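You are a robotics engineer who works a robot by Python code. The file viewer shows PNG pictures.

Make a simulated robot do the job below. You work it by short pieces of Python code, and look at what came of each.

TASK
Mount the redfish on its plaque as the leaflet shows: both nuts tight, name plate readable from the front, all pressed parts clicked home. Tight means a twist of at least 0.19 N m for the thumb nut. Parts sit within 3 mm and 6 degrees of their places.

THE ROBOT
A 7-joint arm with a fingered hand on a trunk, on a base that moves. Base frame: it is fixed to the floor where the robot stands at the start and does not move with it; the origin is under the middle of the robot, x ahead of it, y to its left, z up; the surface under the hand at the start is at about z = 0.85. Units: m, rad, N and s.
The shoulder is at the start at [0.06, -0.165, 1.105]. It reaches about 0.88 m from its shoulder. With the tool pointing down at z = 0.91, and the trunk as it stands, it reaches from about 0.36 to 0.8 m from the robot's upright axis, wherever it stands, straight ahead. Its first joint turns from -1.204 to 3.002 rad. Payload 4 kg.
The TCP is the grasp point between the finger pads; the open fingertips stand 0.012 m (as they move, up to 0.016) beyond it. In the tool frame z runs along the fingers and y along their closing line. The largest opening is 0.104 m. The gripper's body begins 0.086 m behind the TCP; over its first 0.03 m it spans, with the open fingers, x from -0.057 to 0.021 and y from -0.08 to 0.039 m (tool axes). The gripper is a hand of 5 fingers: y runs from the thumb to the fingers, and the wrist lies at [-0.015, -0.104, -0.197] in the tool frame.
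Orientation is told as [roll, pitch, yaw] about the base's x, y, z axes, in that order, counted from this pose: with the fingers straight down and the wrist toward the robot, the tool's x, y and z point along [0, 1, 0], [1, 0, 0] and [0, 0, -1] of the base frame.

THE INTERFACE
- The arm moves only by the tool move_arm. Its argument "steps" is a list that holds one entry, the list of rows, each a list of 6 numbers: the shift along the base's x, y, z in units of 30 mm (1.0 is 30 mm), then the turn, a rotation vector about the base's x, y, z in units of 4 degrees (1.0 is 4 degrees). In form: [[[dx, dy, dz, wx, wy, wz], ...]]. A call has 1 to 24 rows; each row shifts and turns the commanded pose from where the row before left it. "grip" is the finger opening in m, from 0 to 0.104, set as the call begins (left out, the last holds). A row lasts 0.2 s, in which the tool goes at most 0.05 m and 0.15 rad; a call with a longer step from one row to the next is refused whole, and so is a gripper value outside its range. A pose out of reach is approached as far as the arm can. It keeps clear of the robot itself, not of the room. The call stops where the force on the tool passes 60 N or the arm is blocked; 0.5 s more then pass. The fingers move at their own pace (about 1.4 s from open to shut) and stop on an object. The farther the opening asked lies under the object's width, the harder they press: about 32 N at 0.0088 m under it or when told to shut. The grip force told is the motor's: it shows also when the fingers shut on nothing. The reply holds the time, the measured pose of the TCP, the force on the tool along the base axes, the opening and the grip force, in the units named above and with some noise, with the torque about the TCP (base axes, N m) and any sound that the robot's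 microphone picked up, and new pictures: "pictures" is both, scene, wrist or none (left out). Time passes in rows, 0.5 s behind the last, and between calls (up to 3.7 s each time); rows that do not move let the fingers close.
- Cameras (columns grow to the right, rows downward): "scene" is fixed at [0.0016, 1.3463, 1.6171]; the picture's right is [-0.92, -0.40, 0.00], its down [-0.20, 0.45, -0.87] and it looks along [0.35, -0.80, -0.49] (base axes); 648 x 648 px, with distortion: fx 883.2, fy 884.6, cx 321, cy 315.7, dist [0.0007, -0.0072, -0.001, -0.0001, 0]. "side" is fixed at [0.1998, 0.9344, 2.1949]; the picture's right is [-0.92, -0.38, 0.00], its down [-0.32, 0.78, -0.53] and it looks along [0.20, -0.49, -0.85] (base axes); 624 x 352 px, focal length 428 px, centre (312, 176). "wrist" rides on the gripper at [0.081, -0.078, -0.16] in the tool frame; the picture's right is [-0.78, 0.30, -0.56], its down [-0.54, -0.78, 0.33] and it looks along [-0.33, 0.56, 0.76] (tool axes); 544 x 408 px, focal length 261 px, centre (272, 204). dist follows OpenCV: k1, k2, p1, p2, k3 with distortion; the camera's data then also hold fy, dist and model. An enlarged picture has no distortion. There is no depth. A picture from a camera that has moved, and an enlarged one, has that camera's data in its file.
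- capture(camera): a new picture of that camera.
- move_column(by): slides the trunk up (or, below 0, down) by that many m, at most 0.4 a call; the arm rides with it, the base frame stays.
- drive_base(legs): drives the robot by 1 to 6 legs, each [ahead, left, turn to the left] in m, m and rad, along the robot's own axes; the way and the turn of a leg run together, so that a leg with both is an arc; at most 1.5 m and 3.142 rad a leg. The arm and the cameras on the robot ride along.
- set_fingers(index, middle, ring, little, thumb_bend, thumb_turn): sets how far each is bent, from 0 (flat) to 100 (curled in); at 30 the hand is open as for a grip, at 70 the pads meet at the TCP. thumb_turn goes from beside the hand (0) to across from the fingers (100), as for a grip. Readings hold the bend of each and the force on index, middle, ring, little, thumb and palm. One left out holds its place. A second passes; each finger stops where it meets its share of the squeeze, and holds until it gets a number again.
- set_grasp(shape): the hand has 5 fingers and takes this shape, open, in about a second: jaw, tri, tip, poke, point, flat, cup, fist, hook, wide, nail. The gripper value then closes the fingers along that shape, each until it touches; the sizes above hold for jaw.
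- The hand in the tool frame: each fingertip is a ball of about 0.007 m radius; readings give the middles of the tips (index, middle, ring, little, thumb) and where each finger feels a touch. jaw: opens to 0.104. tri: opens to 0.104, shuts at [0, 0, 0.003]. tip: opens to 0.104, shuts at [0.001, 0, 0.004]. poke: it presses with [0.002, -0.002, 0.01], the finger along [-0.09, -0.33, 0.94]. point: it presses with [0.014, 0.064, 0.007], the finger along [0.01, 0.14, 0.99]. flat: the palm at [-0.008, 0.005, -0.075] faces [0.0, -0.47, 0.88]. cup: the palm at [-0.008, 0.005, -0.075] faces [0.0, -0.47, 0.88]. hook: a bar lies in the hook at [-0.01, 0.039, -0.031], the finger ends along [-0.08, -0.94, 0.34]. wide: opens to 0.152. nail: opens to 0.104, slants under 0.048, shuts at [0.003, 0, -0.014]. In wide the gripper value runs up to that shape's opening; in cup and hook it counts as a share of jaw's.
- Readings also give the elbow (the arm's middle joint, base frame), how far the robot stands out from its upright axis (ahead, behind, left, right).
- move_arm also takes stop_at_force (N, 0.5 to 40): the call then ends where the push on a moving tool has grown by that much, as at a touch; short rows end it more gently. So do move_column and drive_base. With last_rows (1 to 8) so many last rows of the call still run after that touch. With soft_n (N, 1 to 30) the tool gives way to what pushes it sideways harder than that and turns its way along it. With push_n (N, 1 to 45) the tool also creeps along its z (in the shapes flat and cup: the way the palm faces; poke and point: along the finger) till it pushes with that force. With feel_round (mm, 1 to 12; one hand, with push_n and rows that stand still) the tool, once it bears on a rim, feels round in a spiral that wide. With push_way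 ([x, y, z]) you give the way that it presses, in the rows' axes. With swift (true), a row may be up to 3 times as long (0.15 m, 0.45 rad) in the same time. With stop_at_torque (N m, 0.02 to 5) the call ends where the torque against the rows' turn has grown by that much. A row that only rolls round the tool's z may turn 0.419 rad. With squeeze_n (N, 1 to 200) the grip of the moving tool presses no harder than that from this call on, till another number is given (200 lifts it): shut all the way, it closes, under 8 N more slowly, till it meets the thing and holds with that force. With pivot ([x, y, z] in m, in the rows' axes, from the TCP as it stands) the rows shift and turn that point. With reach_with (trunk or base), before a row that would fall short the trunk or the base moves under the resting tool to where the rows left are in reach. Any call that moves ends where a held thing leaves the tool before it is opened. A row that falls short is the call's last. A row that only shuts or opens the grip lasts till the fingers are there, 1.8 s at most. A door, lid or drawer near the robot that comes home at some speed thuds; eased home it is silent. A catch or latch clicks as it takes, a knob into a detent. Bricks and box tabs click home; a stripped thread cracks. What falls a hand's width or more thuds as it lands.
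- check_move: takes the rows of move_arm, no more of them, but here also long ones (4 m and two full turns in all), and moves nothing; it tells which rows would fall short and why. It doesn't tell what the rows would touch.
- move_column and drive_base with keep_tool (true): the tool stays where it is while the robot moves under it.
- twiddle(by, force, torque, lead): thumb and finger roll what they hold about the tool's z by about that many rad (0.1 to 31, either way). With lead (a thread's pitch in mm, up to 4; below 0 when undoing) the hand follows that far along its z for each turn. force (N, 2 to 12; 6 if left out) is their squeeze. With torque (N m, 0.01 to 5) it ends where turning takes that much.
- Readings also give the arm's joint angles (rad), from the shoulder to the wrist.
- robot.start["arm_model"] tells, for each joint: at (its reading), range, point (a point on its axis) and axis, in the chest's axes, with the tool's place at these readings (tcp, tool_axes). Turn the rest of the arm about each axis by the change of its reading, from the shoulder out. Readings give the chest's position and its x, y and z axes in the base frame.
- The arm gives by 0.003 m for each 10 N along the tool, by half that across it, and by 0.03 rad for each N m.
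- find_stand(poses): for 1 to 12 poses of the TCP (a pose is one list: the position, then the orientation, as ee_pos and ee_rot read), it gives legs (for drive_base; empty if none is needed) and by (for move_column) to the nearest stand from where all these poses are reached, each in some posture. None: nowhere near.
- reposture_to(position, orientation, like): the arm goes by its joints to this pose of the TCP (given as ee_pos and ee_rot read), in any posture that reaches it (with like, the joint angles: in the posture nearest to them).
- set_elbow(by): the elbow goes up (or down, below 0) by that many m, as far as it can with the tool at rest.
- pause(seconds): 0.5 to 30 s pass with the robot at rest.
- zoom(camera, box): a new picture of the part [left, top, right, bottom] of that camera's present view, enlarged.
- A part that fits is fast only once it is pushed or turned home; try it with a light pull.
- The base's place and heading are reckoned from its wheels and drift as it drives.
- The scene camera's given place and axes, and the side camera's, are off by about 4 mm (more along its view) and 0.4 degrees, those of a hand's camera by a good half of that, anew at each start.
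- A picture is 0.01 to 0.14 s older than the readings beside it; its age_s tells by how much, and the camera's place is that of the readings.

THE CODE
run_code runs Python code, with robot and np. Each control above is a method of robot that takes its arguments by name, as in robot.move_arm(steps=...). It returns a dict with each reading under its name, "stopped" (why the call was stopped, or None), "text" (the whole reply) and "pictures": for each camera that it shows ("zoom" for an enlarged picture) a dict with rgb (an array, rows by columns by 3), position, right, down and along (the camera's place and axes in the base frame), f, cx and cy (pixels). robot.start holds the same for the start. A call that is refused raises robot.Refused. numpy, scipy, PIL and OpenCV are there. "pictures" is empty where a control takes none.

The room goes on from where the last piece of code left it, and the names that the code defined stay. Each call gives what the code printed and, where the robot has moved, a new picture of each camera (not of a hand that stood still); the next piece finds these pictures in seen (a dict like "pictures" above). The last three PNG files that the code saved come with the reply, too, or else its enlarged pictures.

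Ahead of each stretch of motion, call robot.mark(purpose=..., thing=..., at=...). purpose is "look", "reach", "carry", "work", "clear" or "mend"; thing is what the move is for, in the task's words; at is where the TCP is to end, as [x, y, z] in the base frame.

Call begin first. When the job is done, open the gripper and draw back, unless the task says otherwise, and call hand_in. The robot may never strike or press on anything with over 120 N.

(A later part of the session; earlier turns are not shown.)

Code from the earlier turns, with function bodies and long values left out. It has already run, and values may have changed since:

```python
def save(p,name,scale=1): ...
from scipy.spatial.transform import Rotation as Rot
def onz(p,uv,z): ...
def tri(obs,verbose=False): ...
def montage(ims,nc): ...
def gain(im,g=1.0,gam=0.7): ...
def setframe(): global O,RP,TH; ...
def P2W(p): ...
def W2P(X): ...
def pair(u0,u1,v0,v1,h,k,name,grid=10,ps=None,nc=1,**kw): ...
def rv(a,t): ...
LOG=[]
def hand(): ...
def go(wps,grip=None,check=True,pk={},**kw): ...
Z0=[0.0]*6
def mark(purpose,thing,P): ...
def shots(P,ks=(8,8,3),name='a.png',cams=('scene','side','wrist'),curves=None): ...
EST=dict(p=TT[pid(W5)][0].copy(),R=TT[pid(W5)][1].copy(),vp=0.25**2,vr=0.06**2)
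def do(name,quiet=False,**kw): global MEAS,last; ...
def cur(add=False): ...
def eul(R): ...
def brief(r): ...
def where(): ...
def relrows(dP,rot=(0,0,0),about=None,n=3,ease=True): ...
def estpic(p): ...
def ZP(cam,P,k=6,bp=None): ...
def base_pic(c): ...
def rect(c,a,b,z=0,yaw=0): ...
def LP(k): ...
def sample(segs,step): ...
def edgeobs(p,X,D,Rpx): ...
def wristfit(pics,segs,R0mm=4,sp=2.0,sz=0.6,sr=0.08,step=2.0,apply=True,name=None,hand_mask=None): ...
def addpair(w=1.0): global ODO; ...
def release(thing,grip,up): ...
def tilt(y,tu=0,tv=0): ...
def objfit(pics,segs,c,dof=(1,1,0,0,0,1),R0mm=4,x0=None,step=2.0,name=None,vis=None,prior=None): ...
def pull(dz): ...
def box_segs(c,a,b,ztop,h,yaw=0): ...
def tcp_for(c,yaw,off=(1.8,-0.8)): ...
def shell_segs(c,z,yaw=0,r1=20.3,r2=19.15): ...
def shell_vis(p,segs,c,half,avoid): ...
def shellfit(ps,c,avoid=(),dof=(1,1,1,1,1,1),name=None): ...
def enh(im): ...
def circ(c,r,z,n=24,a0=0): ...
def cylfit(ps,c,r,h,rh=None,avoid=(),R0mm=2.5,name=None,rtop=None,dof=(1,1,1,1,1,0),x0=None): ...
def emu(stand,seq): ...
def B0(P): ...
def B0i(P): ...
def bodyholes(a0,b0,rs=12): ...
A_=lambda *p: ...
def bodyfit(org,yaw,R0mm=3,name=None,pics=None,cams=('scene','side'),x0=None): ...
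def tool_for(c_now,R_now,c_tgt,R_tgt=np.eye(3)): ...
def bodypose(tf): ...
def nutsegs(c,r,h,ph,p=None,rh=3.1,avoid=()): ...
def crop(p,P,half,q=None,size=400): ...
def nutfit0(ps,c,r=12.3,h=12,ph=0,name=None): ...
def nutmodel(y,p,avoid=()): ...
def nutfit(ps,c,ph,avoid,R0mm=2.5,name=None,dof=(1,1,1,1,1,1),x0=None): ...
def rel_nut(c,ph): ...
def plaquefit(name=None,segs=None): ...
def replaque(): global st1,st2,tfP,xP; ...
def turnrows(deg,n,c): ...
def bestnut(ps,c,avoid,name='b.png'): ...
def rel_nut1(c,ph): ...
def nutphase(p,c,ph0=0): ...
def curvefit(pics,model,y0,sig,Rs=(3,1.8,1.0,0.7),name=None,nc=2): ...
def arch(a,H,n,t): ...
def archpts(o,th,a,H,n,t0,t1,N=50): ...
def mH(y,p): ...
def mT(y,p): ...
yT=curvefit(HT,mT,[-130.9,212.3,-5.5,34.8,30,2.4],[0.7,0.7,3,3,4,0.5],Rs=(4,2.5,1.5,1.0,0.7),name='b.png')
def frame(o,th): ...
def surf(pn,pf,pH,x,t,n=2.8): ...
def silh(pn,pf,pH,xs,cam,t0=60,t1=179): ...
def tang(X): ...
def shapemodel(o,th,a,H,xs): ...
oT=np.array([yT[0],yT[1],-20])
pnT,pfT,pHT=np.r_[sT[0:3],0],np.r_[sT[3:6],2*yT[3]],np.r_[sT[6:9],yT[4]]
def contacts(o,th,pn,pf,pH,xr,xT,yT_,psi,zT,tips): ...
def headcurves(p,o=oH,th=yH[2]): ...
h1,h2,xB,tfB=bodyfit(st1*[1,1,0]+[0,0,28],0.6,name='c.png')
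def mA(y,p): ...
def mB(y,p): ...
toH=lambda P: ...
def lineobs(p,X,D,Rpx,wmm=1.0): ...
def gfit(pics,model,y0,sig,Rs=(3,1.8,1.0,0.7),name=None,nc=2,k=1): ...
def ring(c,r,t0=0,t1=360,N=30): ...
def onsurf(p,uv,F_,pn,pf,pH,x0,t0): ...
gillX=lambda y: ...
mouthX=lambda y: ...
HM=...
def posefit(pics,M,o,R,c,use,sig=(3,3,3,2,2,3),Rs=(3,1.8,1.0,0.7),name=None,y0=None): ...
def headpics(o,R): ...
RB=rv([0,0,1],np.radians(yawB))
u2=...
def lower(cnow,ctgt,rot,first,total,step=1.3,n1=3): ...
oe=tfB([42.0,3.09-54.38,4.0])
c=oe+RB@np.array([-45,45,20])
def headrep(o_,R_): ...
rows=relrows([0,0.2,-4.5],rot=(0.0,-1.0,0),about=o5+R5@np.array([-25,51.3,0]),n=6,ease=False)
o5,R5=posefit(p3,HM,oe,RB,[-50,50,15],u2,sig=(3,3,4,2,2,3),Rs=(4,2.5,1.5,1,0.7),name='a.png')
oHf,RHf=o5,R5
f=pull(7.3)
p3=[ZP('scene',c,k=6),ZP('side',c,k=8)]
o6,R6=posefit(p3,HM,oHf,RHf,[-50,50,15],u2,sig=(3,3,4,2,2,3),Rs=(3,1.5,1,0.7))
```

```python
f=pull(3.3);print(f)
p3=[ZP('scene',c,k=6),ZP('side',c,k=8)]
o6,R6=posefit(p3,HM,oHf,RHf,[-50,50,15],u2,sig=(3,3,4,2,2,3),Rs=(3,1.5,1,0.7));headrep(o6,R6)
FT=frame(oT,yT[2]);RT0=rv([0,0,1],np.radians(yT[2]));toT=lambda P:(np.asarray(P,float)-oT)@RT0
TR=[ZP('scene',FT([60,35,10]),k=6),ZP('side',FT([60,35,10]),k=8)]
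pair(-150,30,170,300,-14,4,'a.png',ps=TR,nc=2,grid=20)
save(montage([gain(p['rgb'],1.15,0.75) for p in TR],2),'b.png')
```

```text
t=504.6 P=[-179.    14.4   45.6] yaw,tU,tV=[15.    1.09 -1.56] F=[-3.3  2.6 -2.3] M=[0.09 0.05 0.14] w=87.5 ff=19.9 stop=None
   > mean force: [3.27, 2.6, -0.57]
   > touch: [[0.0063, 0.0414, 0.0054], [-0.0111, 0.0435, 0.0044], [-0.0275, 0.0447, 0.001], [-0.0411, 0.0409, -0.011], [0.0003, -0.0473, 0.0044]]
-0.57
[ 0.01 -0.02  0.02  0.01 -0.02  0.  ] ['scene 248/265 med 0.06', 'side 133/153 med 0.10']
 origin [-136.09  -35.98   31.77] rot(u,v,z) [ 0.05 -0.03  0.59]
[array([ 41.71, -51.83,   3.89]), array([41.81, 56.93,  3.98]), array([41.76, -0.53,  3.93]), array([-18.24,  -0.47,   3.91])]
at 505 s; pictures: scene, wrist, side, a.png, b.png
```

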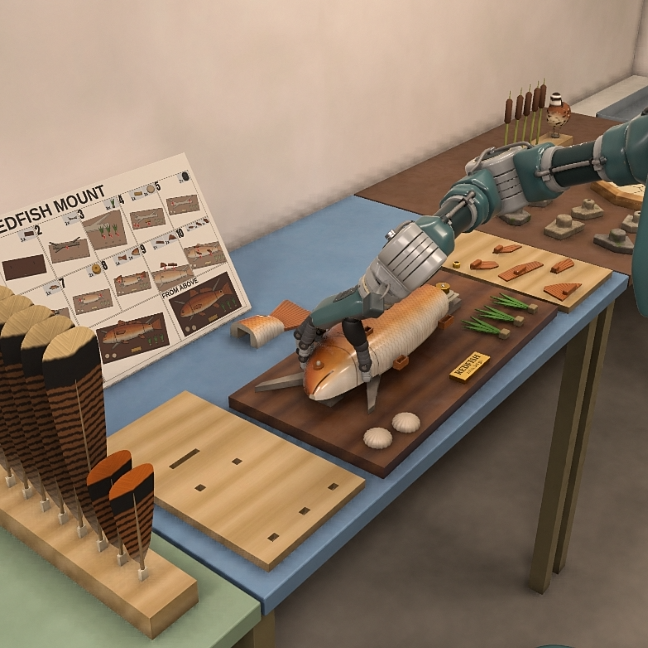

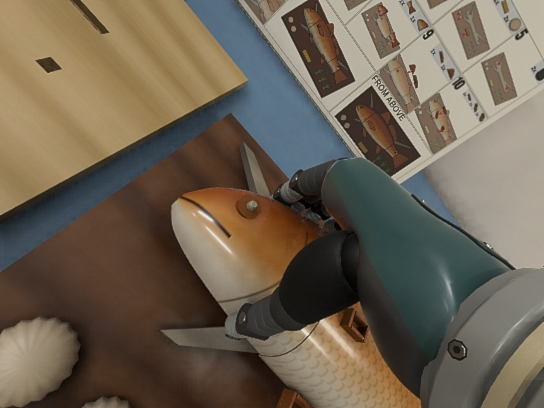

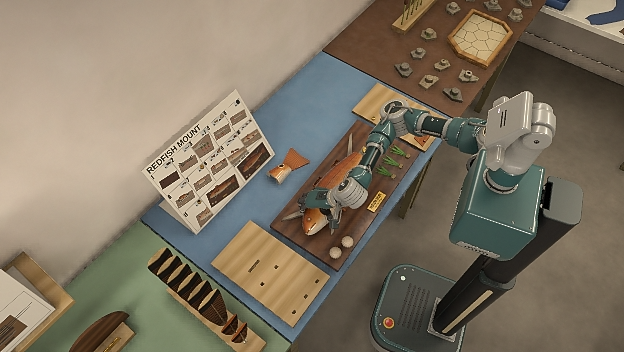

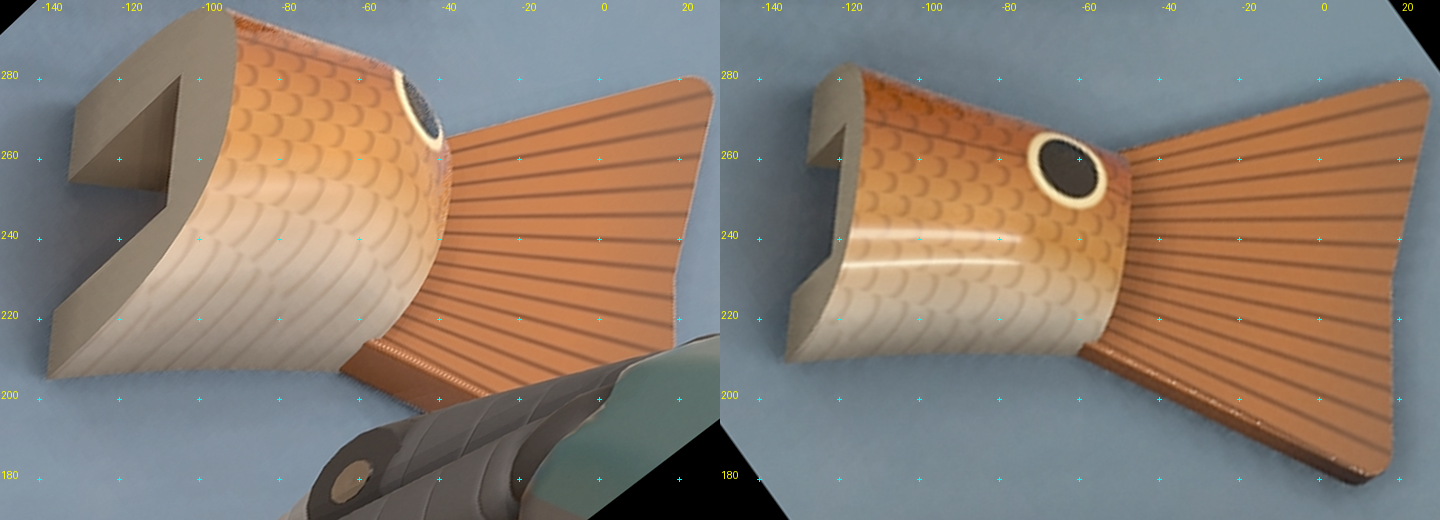

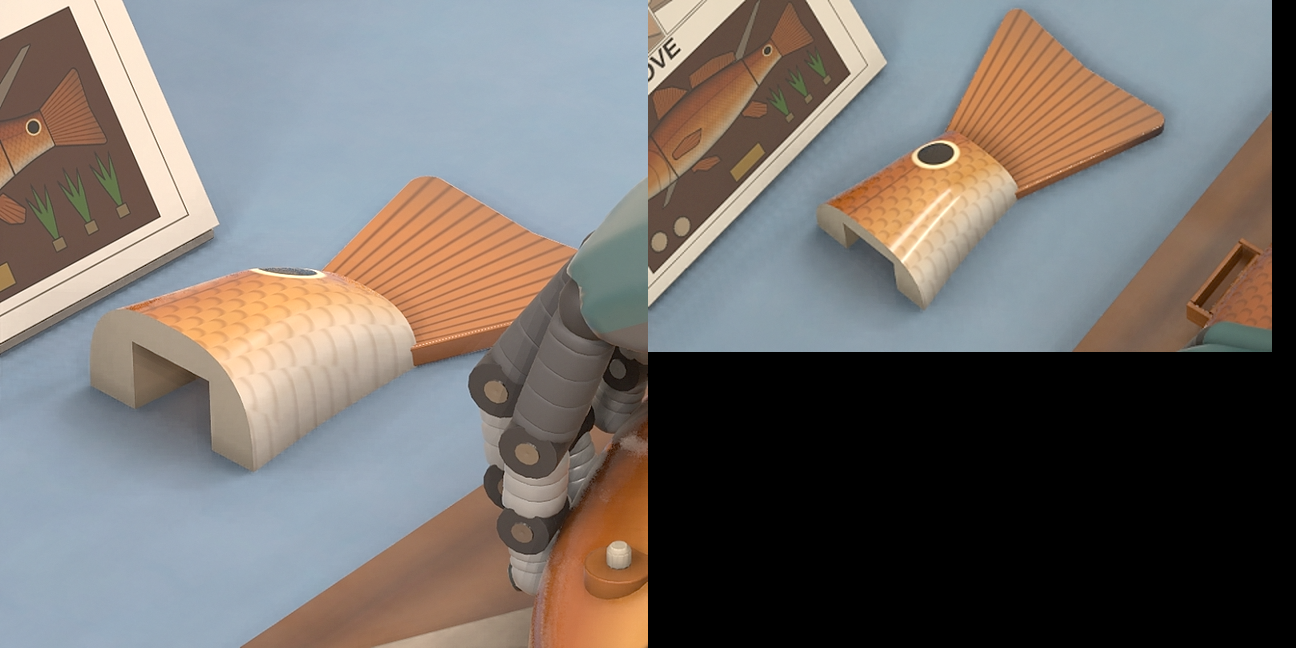

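```python
r=do('move_arm',steps=[relrows([-0.5,0.4,1.5],n=1)+[Z0,Z0]])
p3=[ZP('scene',c,k=6),ZP('side',c,k=8)]
o6,R6=posefit(p3,HM,oHf,RHf,[-50,50,15],u2,sig=(3,3,4,2,2,3),Rs=(3,1.5,1,0.7));headrep(o6,R6)
def TT(a,b,label):
    X,e=tri([(TR[0],a),(TR[1],(b[0]-648,b[1]))]);print(label,toT(W2P(X)).round(2),e);return toT(W2P(X))
cav=[TT((212,452),(896,286),'cav near bottom'),TT((210,375),(894,263),'cav near top'),TT((133,341),(845,222),'cav far top'),TT((135,408),(849,247),'cav far bottom')]
fr=TT((413,348),(1018,191),'fin root near top');fb=TT((413,366),(1018,198),'fin root near bottom');sp=TT((288,271),(936,153),'spot')
for q in [(1160,127),(1163,113),(1085,66),(1028,14),(1008,11),(952,130),(1150,131)]:
    print(q,toT(W2P(onz(TR[1],(q[0]-648,q[1]),P2W([0,0,-20+fr[2]])[2]))).round(1))
```

```text
t=505.3 P=[-179.    14.4   45.7] yaw,tU,tV=[15.01  1.01 -1.65] F=[-4.3  2.6 -3. ] M=[0.09 0.04 0.12] w=86.7 ff=19.7 stop=None
   > mean force: [2.57, 3.0, -3.22]
   > touch: [[0.0046, 0.0423, 0.006], [-0.0114, 0.0437, 0.0049], [-0.0279, 0.0442, 0.0007], [-0.0417, 0.0406, -0.0109], [-0.0004, -0.0482, 0.004]]
[ 0.04 -0.03 -0.02 -0.06 -0.03 -0.03] ['scene 254/261 med 0.05', 'side 141/153 med 0.09']
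 origin [-136.09  -36.04   31.8 ] rot(u,v,z) [-0.02 -0.03  0.56]
[array([ 41.72, -51.89,   3.92]), array([41.88, 56.87,  3.88]), array([41.79, -0.59,  3.9 ]), array([-18.21,  -0.5 ,   3.87])]
cav near bottom [ 2.05 20.25 -2.4 ] [0.28, 0.28]
cav near top [-0.88 16.07 25.79] [0.07, 0.07]
cav far top [ 0.79 50.27 22.38] [0.28, 0.28]
cav far bottom [ 1.   50.78 -0.07] [0.46, 0.46]
fin root near top [73.6  11.16  5.95] [0.41, 0.41]
fin root near bottom [73.51 11.31 -0.12] [0.33, 0.33]
spot [54.48 43.69 26.47] [0.02, 0.02]
(1160, 127) [145.1 -13.9   5.9]
(1163, 113) [152.   -9.6   5.9]
(1085, 66) [147.   36.4   5.9]
(1028, 14) [150.9  77.8   5.9]
(1008, 11) [145.7  86.2   5.9]
(952, 130) [77.8 57.8  5.9]
(1150, 131) [140.3 -12.    5.9]
at 505 s; pictures: scene, wrist, side, 1375_zoom.png, 1376_zoom.png
```

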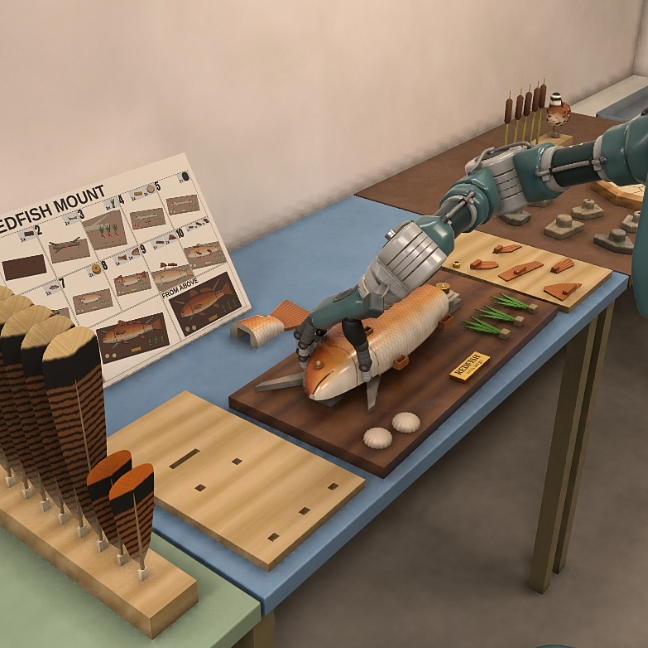

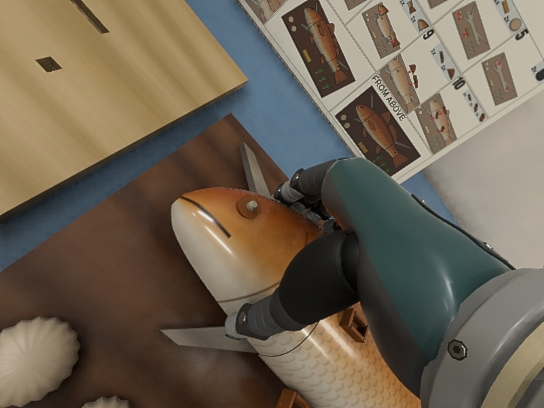

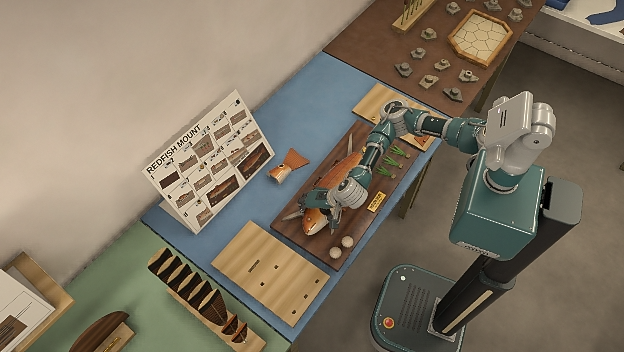

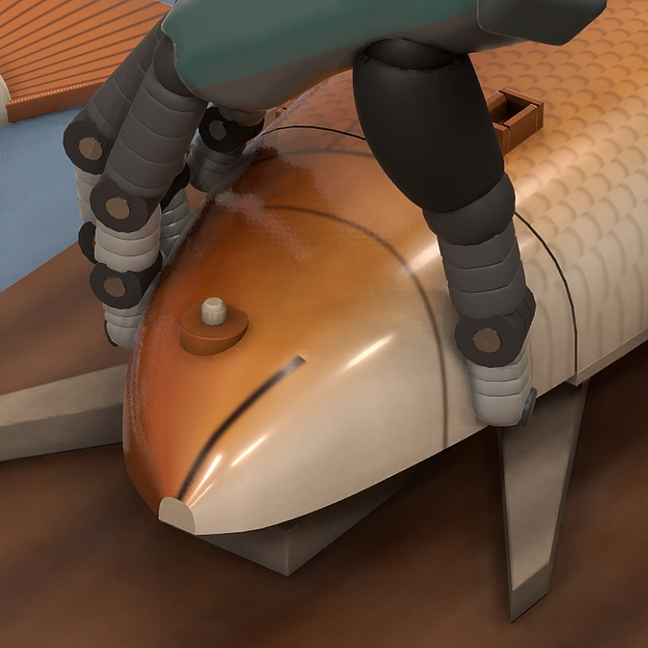

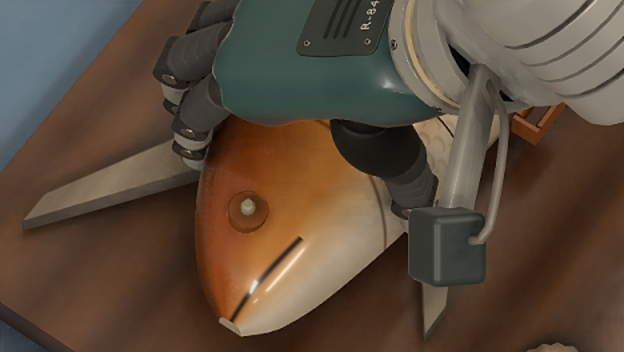

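```python
oHf,RHf=o6,R6
L=lambda a,b,n=20: np.linspace(np.array(a,float),np.array(b,float),n)
ycav=gfit(TR,lambda y,p:[(FT(L([0,y[0],1.5],[0,y[0],y[2]-1.5])),0)]*(p['cam']=='scene')+[(FT(L([0,y[1],1.5],[0,y[1],y[2]-1.5])),0),(FT(L([0,y[0]+1.5,y[2]],[0,y[1]-1.5,y[2]])),0)],[18,50,22.7],[2,2,2],Rs=(2,1,0.7))
def finc(y): return {'fnt':L([77,y[0],y[8]],[138,y[1],y[8]],36),'fnb':L([77,y[0],0],[138,y[1],0],36),'fft':L([84,y[2],y[8]],[140,y[3],y[8]],36),'ft1':L([y[4],-5,y[8]],[y[5],30,y[8]],22),'ft2':L([y[6],42,y[8]],[y[7],76,y[8]],22)}
yfin=gfit(TR,lambda y,p:[(FT(v),0) for k,v in finc(y).items() if p['cam']=='side' or k in('fft','ft2')],[10,-11.5,60.5,84,151.5,147.5,147.5,151,5.95],[2]*8+[0.3],Rs=(2.5,1.5,1,0.7))
def spotX(y,r):
    t=np.radians(np.linspace(0,360,36));return surf(pnT,pfT,pHT,y[0]+y[2]*np.cos(t),y[1]+y[3]*np.sin(t))
TM={k:(v,0) for k,v in finc(yfin).items()}
TM['near']=(surf(pnT,pfT,pHT,np.arange(2,70,1.5),0.0),0)
TM['near1']=(surf(pnT,pfT,pHT,np.arange(2,22,1.0),0.0),0);TM['near2']=(surf(pnT,pfT,pHT,np.arange(46,71,1.0),0.0),0)
TM['arch']=(archpts([0,yT[3],0],0,yT[3],yT[4],2.8,2,178,N=80)[0],0)
TM['cv1']=(L([0,ycav[0],1.5],[0,ycav[0],ycav[2]-1.5]),0);TM['cv2']=(L([0,ycav[1],1.5],[0,ycav[1],ycav[2]-1.5]),0);TM['cv3']=(L([0,ycav[0]+1.5,ycav[2]],[0,ycav[1]-1.5,ycav[2]]),0)
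useT={'scene':['near','arch','cv1','cv2','cv3','fft','ft2','fnt','fnb'],'side':['near','arch','cv2','cv3','fft','ft1','ft2','fnt','fnb']}
oT0,RT0b=posefit(TR,TM,oT,RT0,[40,35,10],useT,name='a.png')
gT=FT([33,33.7,13.8]);print(gT)
print(contacts(oT,yT[2],pnT,pfT,pHT,(0,73),33,33.7,2,13.8,[(6,4.5,1),(-11,4,1),(-27,0,1),(-42,-13,1),(0,3.5,-1)]))
print(contacts(oT,yT[2],pnT,pfT,pHT,(0,73),28,33.7,2,13.8,[(6,4.5,1),(-11,4,1),(-27,0,1),(-42,-13,1),(0,3.5,-1)]))
```

```text
[17.48 50.22 22.71] ['scene 60/60 med 0.01', 'side 40/40 med 0.00']
[  8.95 -12.05  62.85  84.17 151.07 146.76 147.1  150.58   6.27] ['scene 57/58 med 0.05', 'side 152/152 med 0.02']
[-0.1  -0.08  0.2  -0.04  0.02  0.  ] ['scene 272/278 med 0.03', 'side 316/318 med 0.01']
 origin [-131.65  211.32  -19.77] rot(u,v,z) [-0.04  0.02 -6.46]
[-94.9651 241.1807  -6.2   ]
[(np.float64(35.8), [26.0, 69.0, 9.0]), (np.float64(32.2), [43.0, 66.0, 10.0]), (np.float64(27.8), [59.0, 62.0, 14.0]), None, (np.float64(-33.8), [34.0, -0.0, 10.0])]
[(np.float64(36.8), [21.0, 70.0, 9.0]), (np.float64(33.0), [38.0, 67.0, 10.0]), (np.float64(29.0), [54.0, 64.0, 14.0]), (np.float64(12.5), [70.0, 48.0, 27.0]), (np.float64(-34.5), [29.0, -1.0, 10.0])]
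at 505 s; pictures: a.png
```

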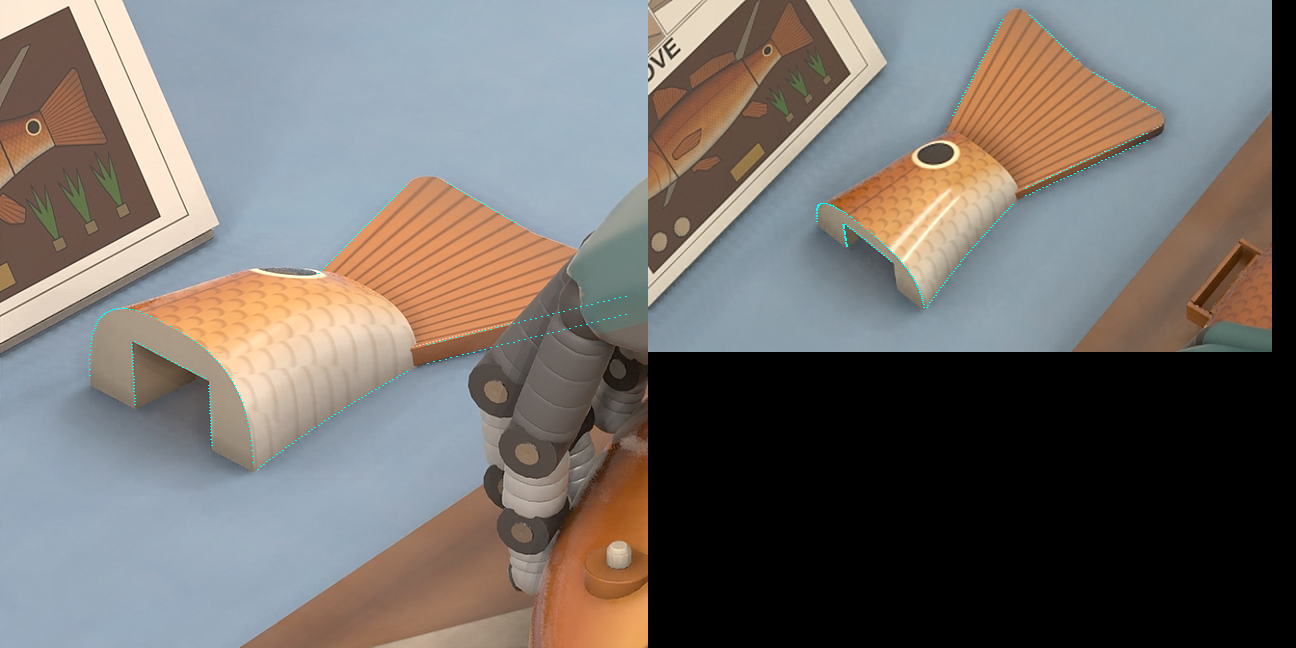

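```python
r=release('head',0.106,55)
mark('reach','tail',gT)
P,_=where()
r=go([(P[0],P[1],112,EST['R']),(gT[0],gT[1]-3,100,-4.5),(gT[0],gT[1]-1,2,-4.5)],pk=dict(rad=[30,60],vmax=40,acc=12));hand()
WP=estpic({**robot.capture(camera='wrist')['pictures']['wrist'],'cam':'wrist'})
TW=ZP('wrist',FT([15,30,15]),k=2.2)
useT['wrist']=['near1','arch','cv1','cv2','cv3']
ow,Rw=posefit([TW],TM,oT,RT0,[20,35,10],useT,sig=(3,3,.5,.01,.01,.3),name='b.png')
ps=shots(gT,ks=(5,5,1.8))
```

```text
t=507.1 P=[-178.9   13.2   46.4] yaw,tU,tV=[14.98  0.97 -1.59] F=[-0.1 -0.4  0.3] M=[-0.02  0.01 -0.01] w=108.0 ff=0.1 stop=None
   > mean force: [1.04, 1.04, -0.54]
13 rows
t=510.1 P=[-95.5 240.3   2.1] yaw,tU,tV=[-4.6  -0.16  0.03] F=[ 0.1 -0.7 -0.1] M=[-0.05 -0.01 -0.03] w=107.4 ff=0.1 stop=None
bend [29.0, 30.0, 30.0, 29.0, 38.0, 97.0] forces [0.0, 0.0, 0.0, 0.0, 0.0, 0.1] 
tips [[6.5, 60.0, 2.5], [-11.1, 60.0, 3.2], [-27.5, 60.1, 0.2], [-43.8, 58.0, -20.6], [-0.1, -60.1, 1.2]] 
q [1.148, 0.344, -1.408, 1.126, 0.585, -1.157, 1.265] elbow [0.2928, 0.0088, 1.1299] chest [-0.0606, 0.2695, 1.2599]
[-0.03 -1.32  0.09 -0.    0.    0.18] ['wrist 159/160 med 0.05']
 origin [-131.48  210.02  -19.91] rot(u,v,z) [-0.    0.   -6.28]
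at 510 s; pictures: scene, wrist, side, b.png, a.png
```

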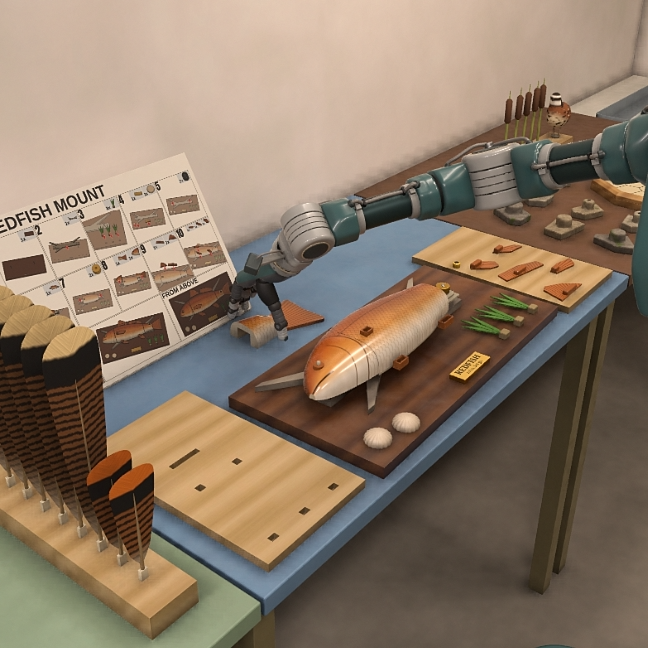

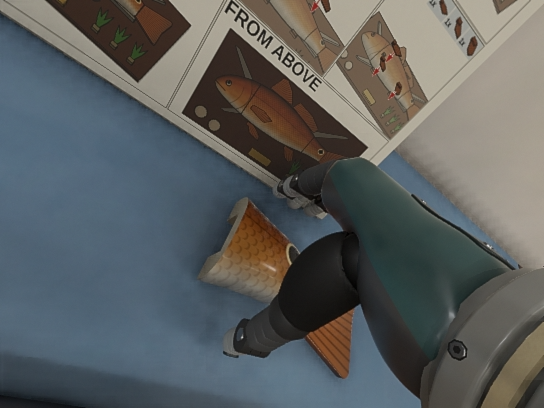

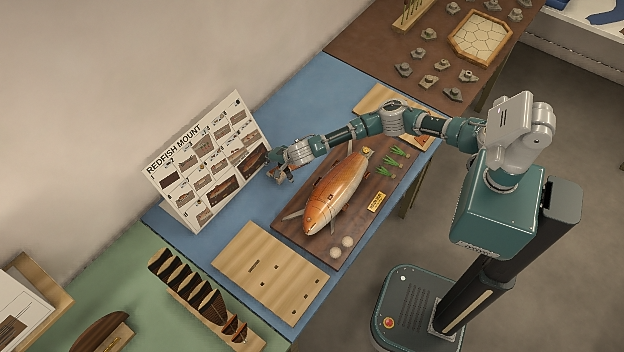

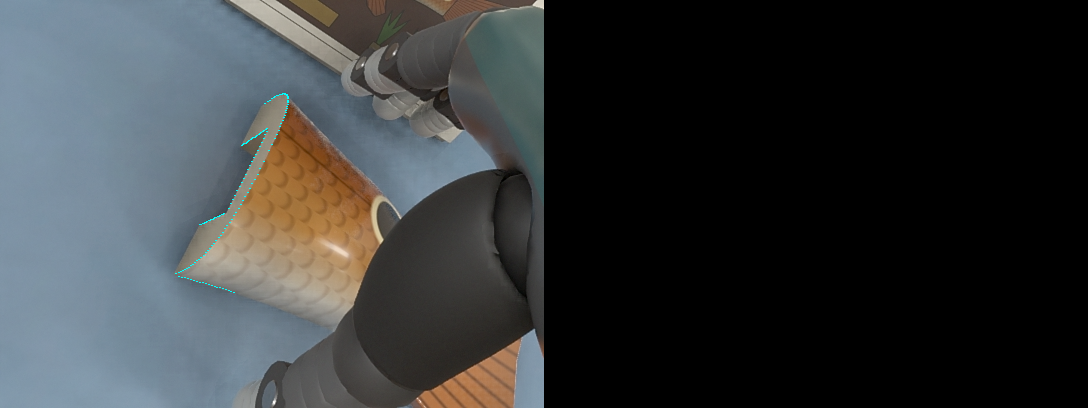

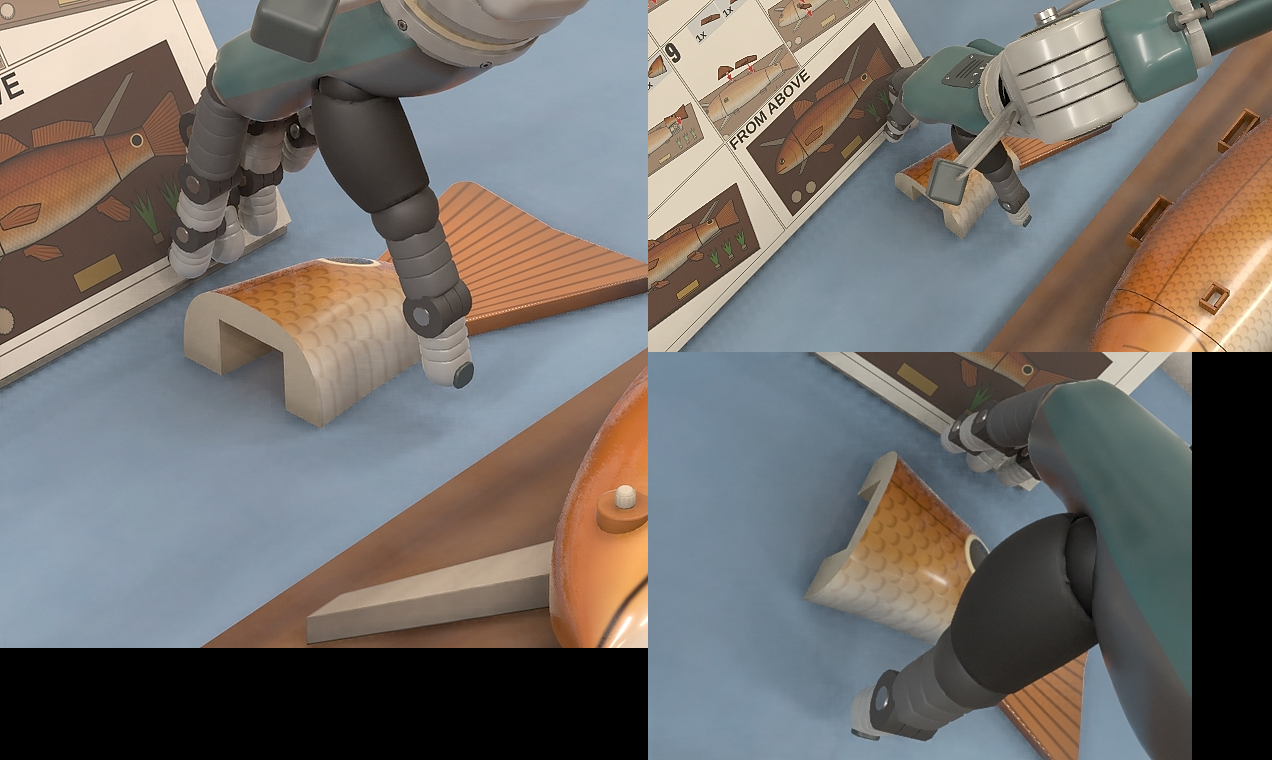

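```python
EST['p']=EST['p']+RP@np.array([0.03,1.3,0])/1000
P,_=where()
r=do('move_arm',steps=[relrows(gT+[0,-0.3,0.3]-P,n=3)],grip=0.078,stop_at_force=6)
r=do('move_arm',steps=[[Z0]],grip=0.0,squeeze_n=20);hand()
def tailpics(o,R): return [ZP('scene',o+R@np.array([62,30,10]),k=6),ZP('side',o+R@np.array([62,30,10]),k=8),ZP('wrist',o+R@np.array([15,30,15]),k=2.2)]
pp=tailpics(oT,RT0)
useT['scene']=['near1','near2','arch','cv1','cv2','cv3','fft','ft1','ft2','fnt','fnb']
useT['side']=['near1','arch','cv2','cv3','fnt','fnb']
o1,R1=posefit(pp[:2],TM,oT,RT0,[33,35,10],useT,sig=(5,5,2,2,2,5),Rs=(5,3,1.8,1,0.7),name='a.png')
o1w,R1w=posefit(pp[2:],TM,o1,R1,[20,35,10],useT,sig=(3,3,1,1,1,3),name='b.png')
```

```text
t=511.2 P=[-95.1 240.6  -6. ] yaw,tU,tV=[-4.6  -0.18 -0.01] F=[-0.5 -0.  -0.5] M=[ 0.   -0.02  0.01] w=76.6 ff=0.1 stop=None
t=512.7 P=[-95.2 240.4  -5.9] yaw,tU,tV=[-4.59 -0.18 -0.01] F=[0.3 0.1 0.3] M=[ 0.01 -0.02  0.04] w=51.6 ff=19.9 stop=None
   > mean force: [-0.14, -0.05, -0.11]
   > touch: [[0.0076, 0.0278, 0.0054], [-0.011, 0.0251, 0.0048], -, -, [0.001, -0.0304, 0.0034]]
bend [50.0, 52.0, 55.0, 45.0, 49.0, 100.0] forces [1.8, 1.2, 0.3, 0.0, 3.6, 0.1] 
tips [[5.9, 32.3, 3.7], [-10.4, 29.9, 3.5], [-27.4, 27.4, -0.3], [-42.2, 42.1, -12.2], [0.2, -36.0, 3.3]] 
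q [1.136, 0.34, -1.41, 1.115, 0.574, -1.143, 1.269] elbow [0.2908, 0.0068, 1.1253] chest [-0.0608, 0.2695, 1.2599]
[-0.19 -3.43  0.09 -0.08 -0.    0.67] ['scene 298/308 med 0.04', 'side 178/194 med 0.02']
 origin [-131.36  207.53  -19.87] rot(u,v,z) [-0.08 -0.01 -5.78]
[-0.56 -0.6  -0.03 -0.48  0.25  0.17] ['wrist 159/160 med 0.03']
 origin [-131.87  206.77  -19.52] rot(u,v,z) [-0.58  0.22 -5.61]
at 513 s; pictures: scene, wrist, side, a.png, b.png
```

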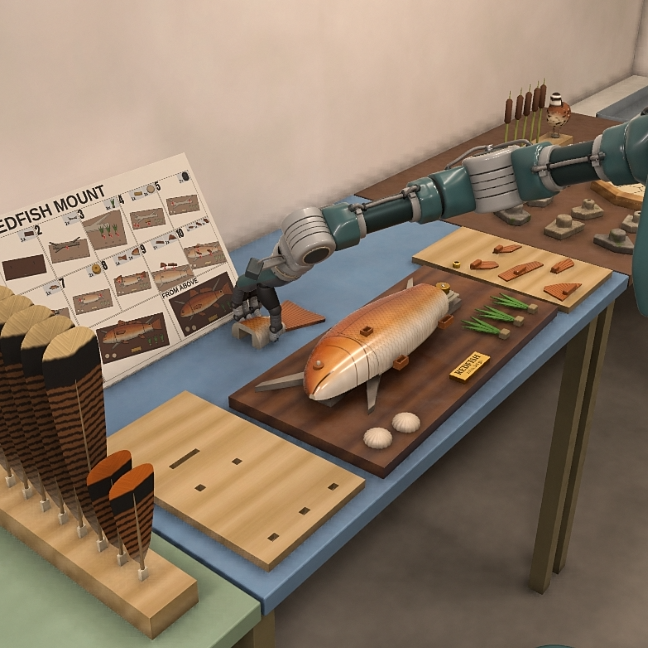

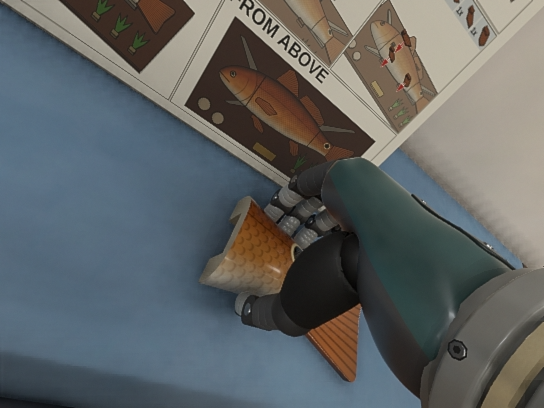

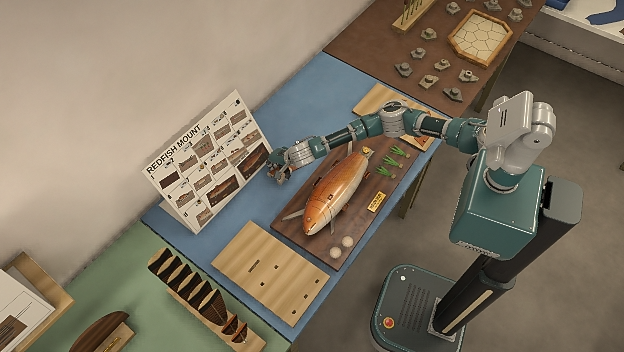

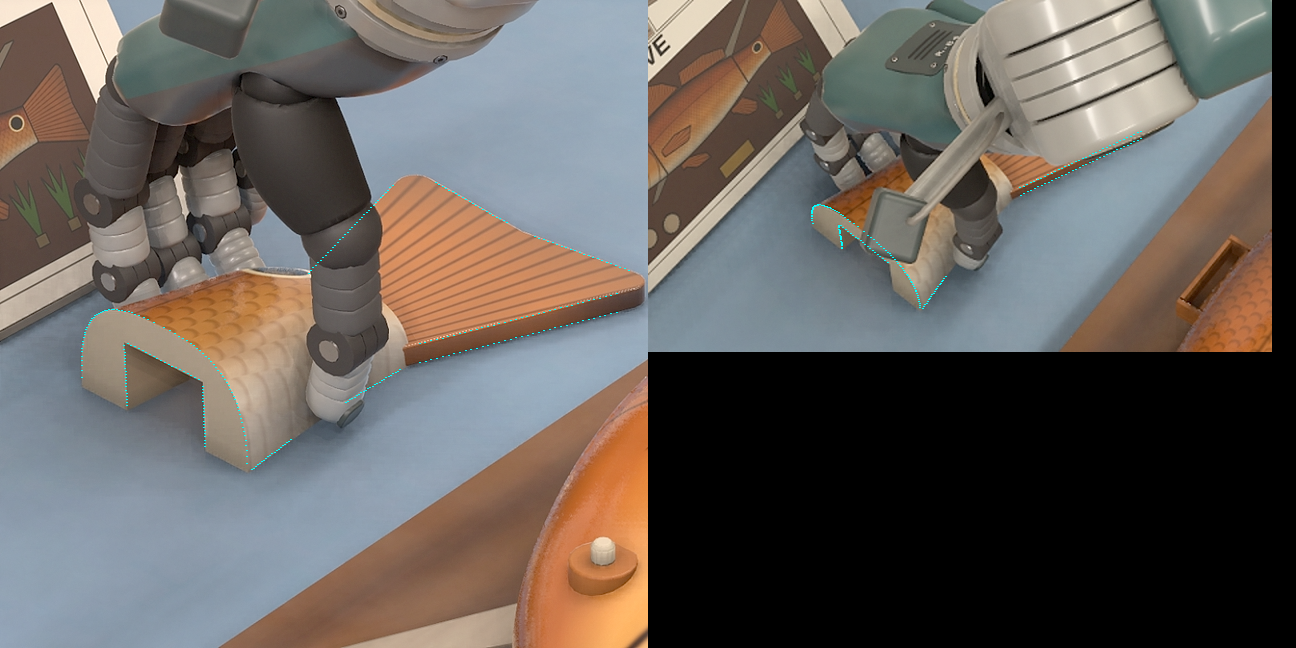

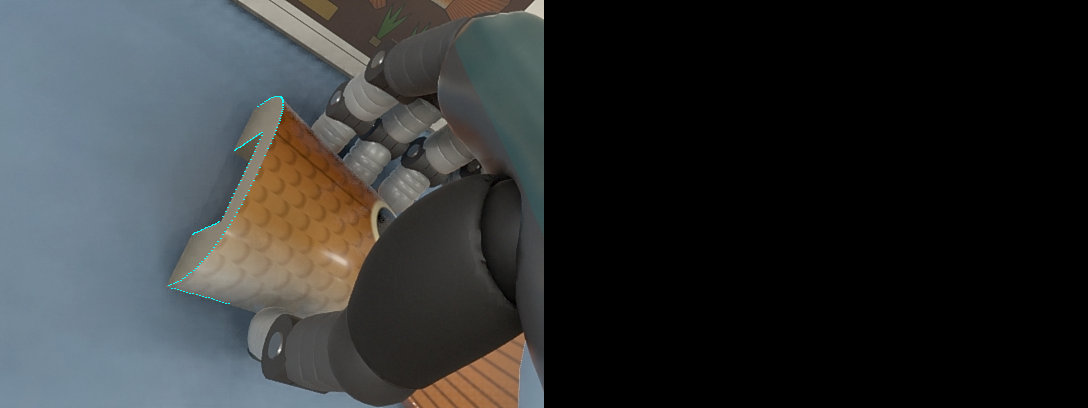

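```python
R1c=rv([0,0,1],np.radians(-5.75));o1c=np.array([-131.3,207.6,-20.0])
oe=tfB([284.35+4.0,-34.0,29.5])
Ph,Rh=tool_for(o1c,R1c,oe,RB);print(Ph,eul(Rh))
mark('carry','tail',Ph+[-4,0,-25])
P,_=where()
wps=[(P[0],P[1]-4,108,EST['R']),(Ph[0]+6,Ph[1],108,Rh),(Ph[0],Ph[1],Ph[2],Rh)]
r=go(wps,pk=dict(rad=[70,24],vmax=38,acc=10));hand()
pp=tailpics(oe,RB)
useT['scene']=['near1','near2','arch','fft','ft1','ft2','fnt','fnb']
useT['side']=['near1','arch','fnt','fnb']
def tailrep(o_,R_): print([np.round((o_+R_@np.array(q)-tfB([0,0,0]))@RB,2) for q in([0,0,0],[0,69.56,0],[0,33.85,0],[55,33.85,0])])
o2,R2=posefit(pp[:2],TM,oe,RB,[33,35,10],useT,sig=(5,5,3,3,3,4),Rs=(5,3,1.8,1,0.7),name='a.png');tailrep(o2,R2)
o2w,R2w=posefit(pp[2:],TM,o2,R2,[20,35,10],useT,sig=(3,3,1,1,1,3),name='b.png');tailrep(o2w,R2w)
```

```text
[142.5744  21.2476  71.4747] [ 1.806  -0.1816 -0.0351]
16 rows
t=516.2 P=[142.7  20.2  72.1] yaw,tU,tV=[ 1.68 -0.1   0.01] F=[ 0.3  0.3 -0.9] M=[ 0.    0.04 -0.01] w=45.8 ff=20.1 stop=None
   > touch: [[0.0067, 0.0281, 0.0036], [-0.0097, 0.0257, 0.0055], [-0.0263, 0.0213, 0.0026], -, [-0.0003, -0.0293, 0.0034]]
bend [50.0, 53.0, 56.0, 45.0, 55.0, 100.0] forces [10.8, 6.2, 1.6, 0.2, 18.8, 0.0] 
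tips [[6.5, 32.5, 4.1], [-11.4, 29.5, 3.6], [-26.7, 25.9, 0.1], [-41.4, 41.3, -12.3], [-1.7, -33.8, 3.8]] 
q [0.942, 1.356, -1.347, 2.304, 0.56, -1.171, 1.365] elbow [0.0659, -0.226, 1.2134] chest [-0.0637, 0.2667, 1.2628]
[ 0.1   0.39 -0.33 -0.22  1.56 -0.29] ['scene 238/250 med 0.06', 'side 123/146 med 0.11']
 origin [109.99 -14.85  58.09] rot(u,v,z) [-0.21  1.56  0.35]
[array([288.02, -33.49,  30.21]), array([288.37,  36.07,  29.96]), array([288.19,   0.36,  30.09]), array([343.17,   0.07,  28.59])]
[-0.81 -1.03  0.67 -0.45  0.58  0.27] ['wrist 154/158 med 0.04']
 origin [109.25 -16.05  59.24] rot(u,v,z) [-0.66  2.13  0.62]
[array([287.27, -34.68,  31.35]), array([287.29,  34.87,  30.57]), array([287.28,  -0.84,  30.97]), array([342.24,  -0.88,  28.92])]
at 516 s; pictures: scene, wrist, side, a.png, b.png
```

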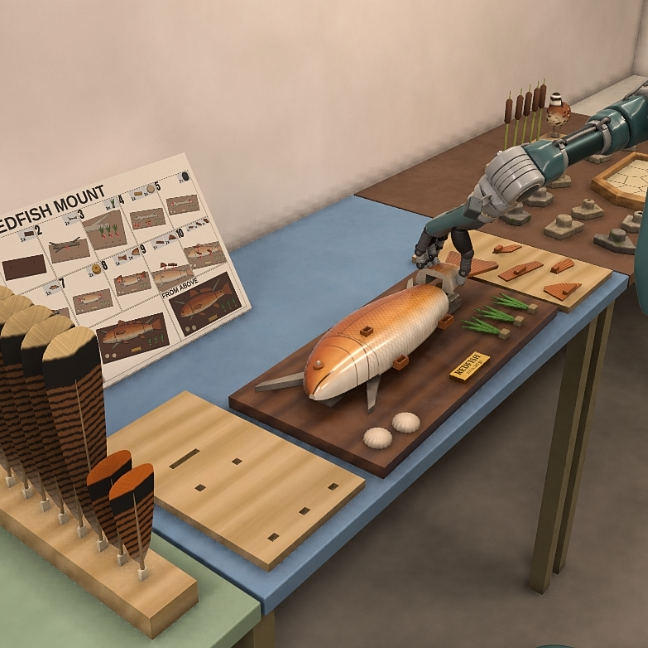

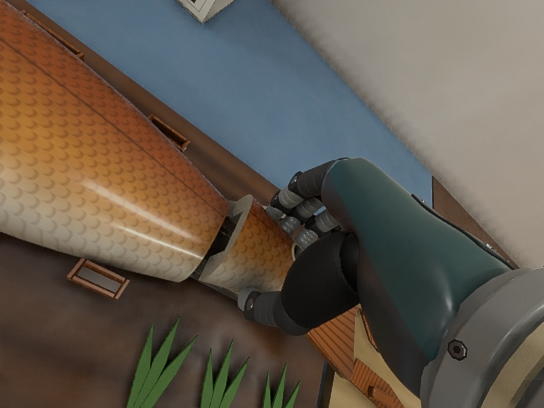

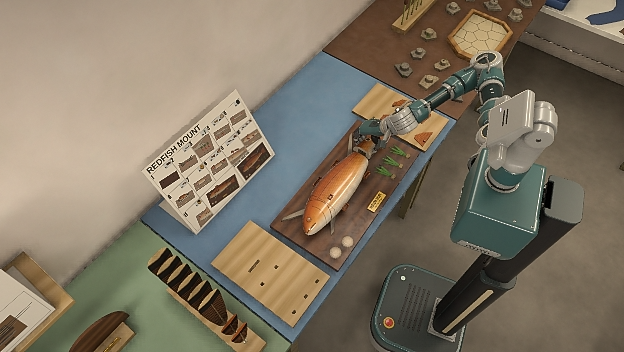

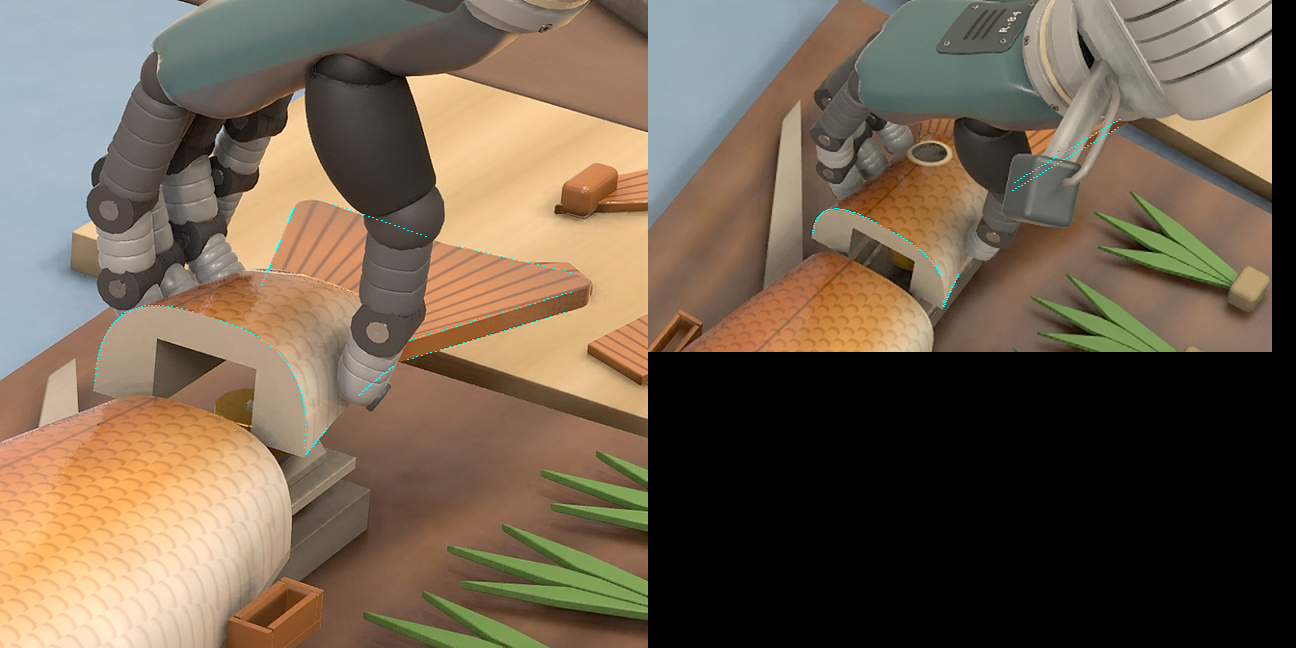

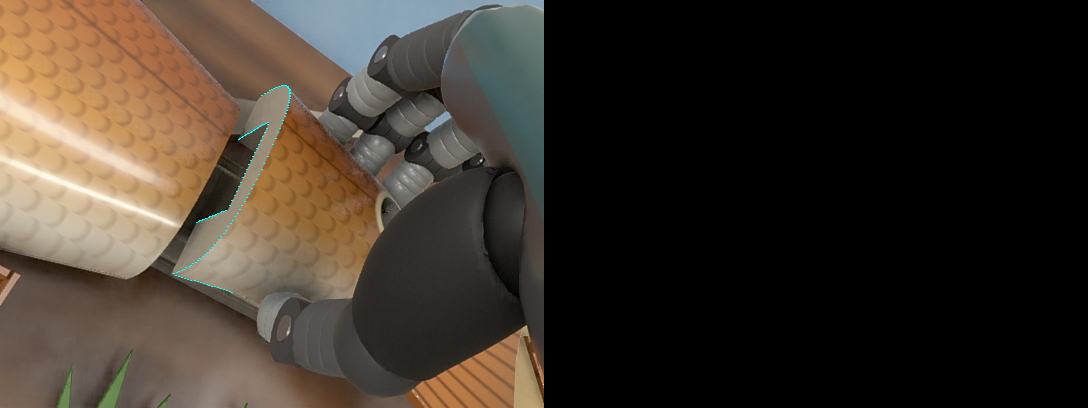

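```python
useT['scene']=['near1','arch','cv1','cv2','cv3','fft','ft1','ft2','fnt','fnb'];useT['side']=['near1','arch','cv2','cv3']
o3,R3=posefit(pp[:2],TM,o2,R2,[33,35,10],useT,sig=(5,5,3,3,3,4),Rs=(1.5,1,0.7));tailrep(o3,R3)
cn=o3+R3@np.array([30,33.85,0]);ct=tfB([284.5+30,-0.1,3.9]);rot=np.degrees(Rot.from_matrix(RB@R3.T).as_rotvec());print(cn,ct,rot)
mark('work','tail',where()[0]+ct-cn)
rows=lower(cn,ct,rot,16,cn[2]-ct[2]+8.5,step=1.4,n1=4)
r=do('move_arm',steps=[rows],stop_at_force=24);hand()
oe=tfB([284.35,-33.95,3.9]);pp=tailpics(oe,RB)
useT['scene']=['near1','arch','fft','ft1','ft2','fnt','fnb'];useT['side']=['near1','arch']
o5,R5=posefit(pp[:2],TM,oe,RB,[33,35,10],useT,sig=(2,2,4,2,2,2),Rs=(3,1.8,1,0.7),name='a.png');tailrep(o5,R5)
```

```text
[-0.06  0.01 -0.02 -0.04 -0.01 -0.01] ['scene 281/294 med 0.06', 'side 135/139 med 0.11']
 origin [109.93 -14.84  58.09] rot(u,v,z) [-0.25  1.54  0.34]
[array([287.96, -33.49,  30.2 ]), array([288.33,  36.07,  29.91]), array([288.14,   0.36,  30.06]), array([343.11,   0.06,  28.58])]
[139.7139  19.186   57.1377] [136.0935  18.8245  31.7955] [ 0.254  -1.5415  0.3079]
t=519.9 P=[138.6  20.7  45.5] yaw,tU,tV=[ 2.16  0.43 -1.52] F=[-1.2 -1.2 18.5] M=[-0.1  -0.04 -0.04] w=46.8 ff=20.5 stop=None
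   > touch: [[0.0074, 0.0276, 0.004], [-0.0101, 0.0247, 0.0037], [-0.0274, 0.0209, 0.0014], -, [-0.0003, -0.0307, 0.0029]]
   > heard: snap
bend [51.0, 54.0, 56.0, 45.0, 55.0, 100.0] forces [11.3, 7.2, 2.3, 0.0, 21.6, 0.0] 
tips [[6.5, 32.5, 4.1], [-11.4, 29.5, 3.6], [-26.7, 25.9, 0.1], [-41.4, 41.3, -12.3], [0.2, -33.7, 3.0]] 
q [0.956, 1.309, -1.438, 2.265, 0.476, -1.166, 1.401] elbow [0.0828, -0.2183, 1.198] chest [-0.0647, 0.2687, 1.2593]
[-1.36 -0.43  0.41  0.22 -0.4  -0.15] ['scene 185/223 med 0.07', 'side 68/91 med 0.12']
 origin [104.94 -15.67  31.83] rot(u,v,z) [ 0.22 -0.41  0.5 ]
[array([282.96, -34.25,   3.95]), array([283.14,  35.31,   4.22]), array([283.05,  -0.4 ,   4.08]), array([338.05,  -0.55,   4.47])]
at 520 s; pictures: scene, wrist, side, a.png
```

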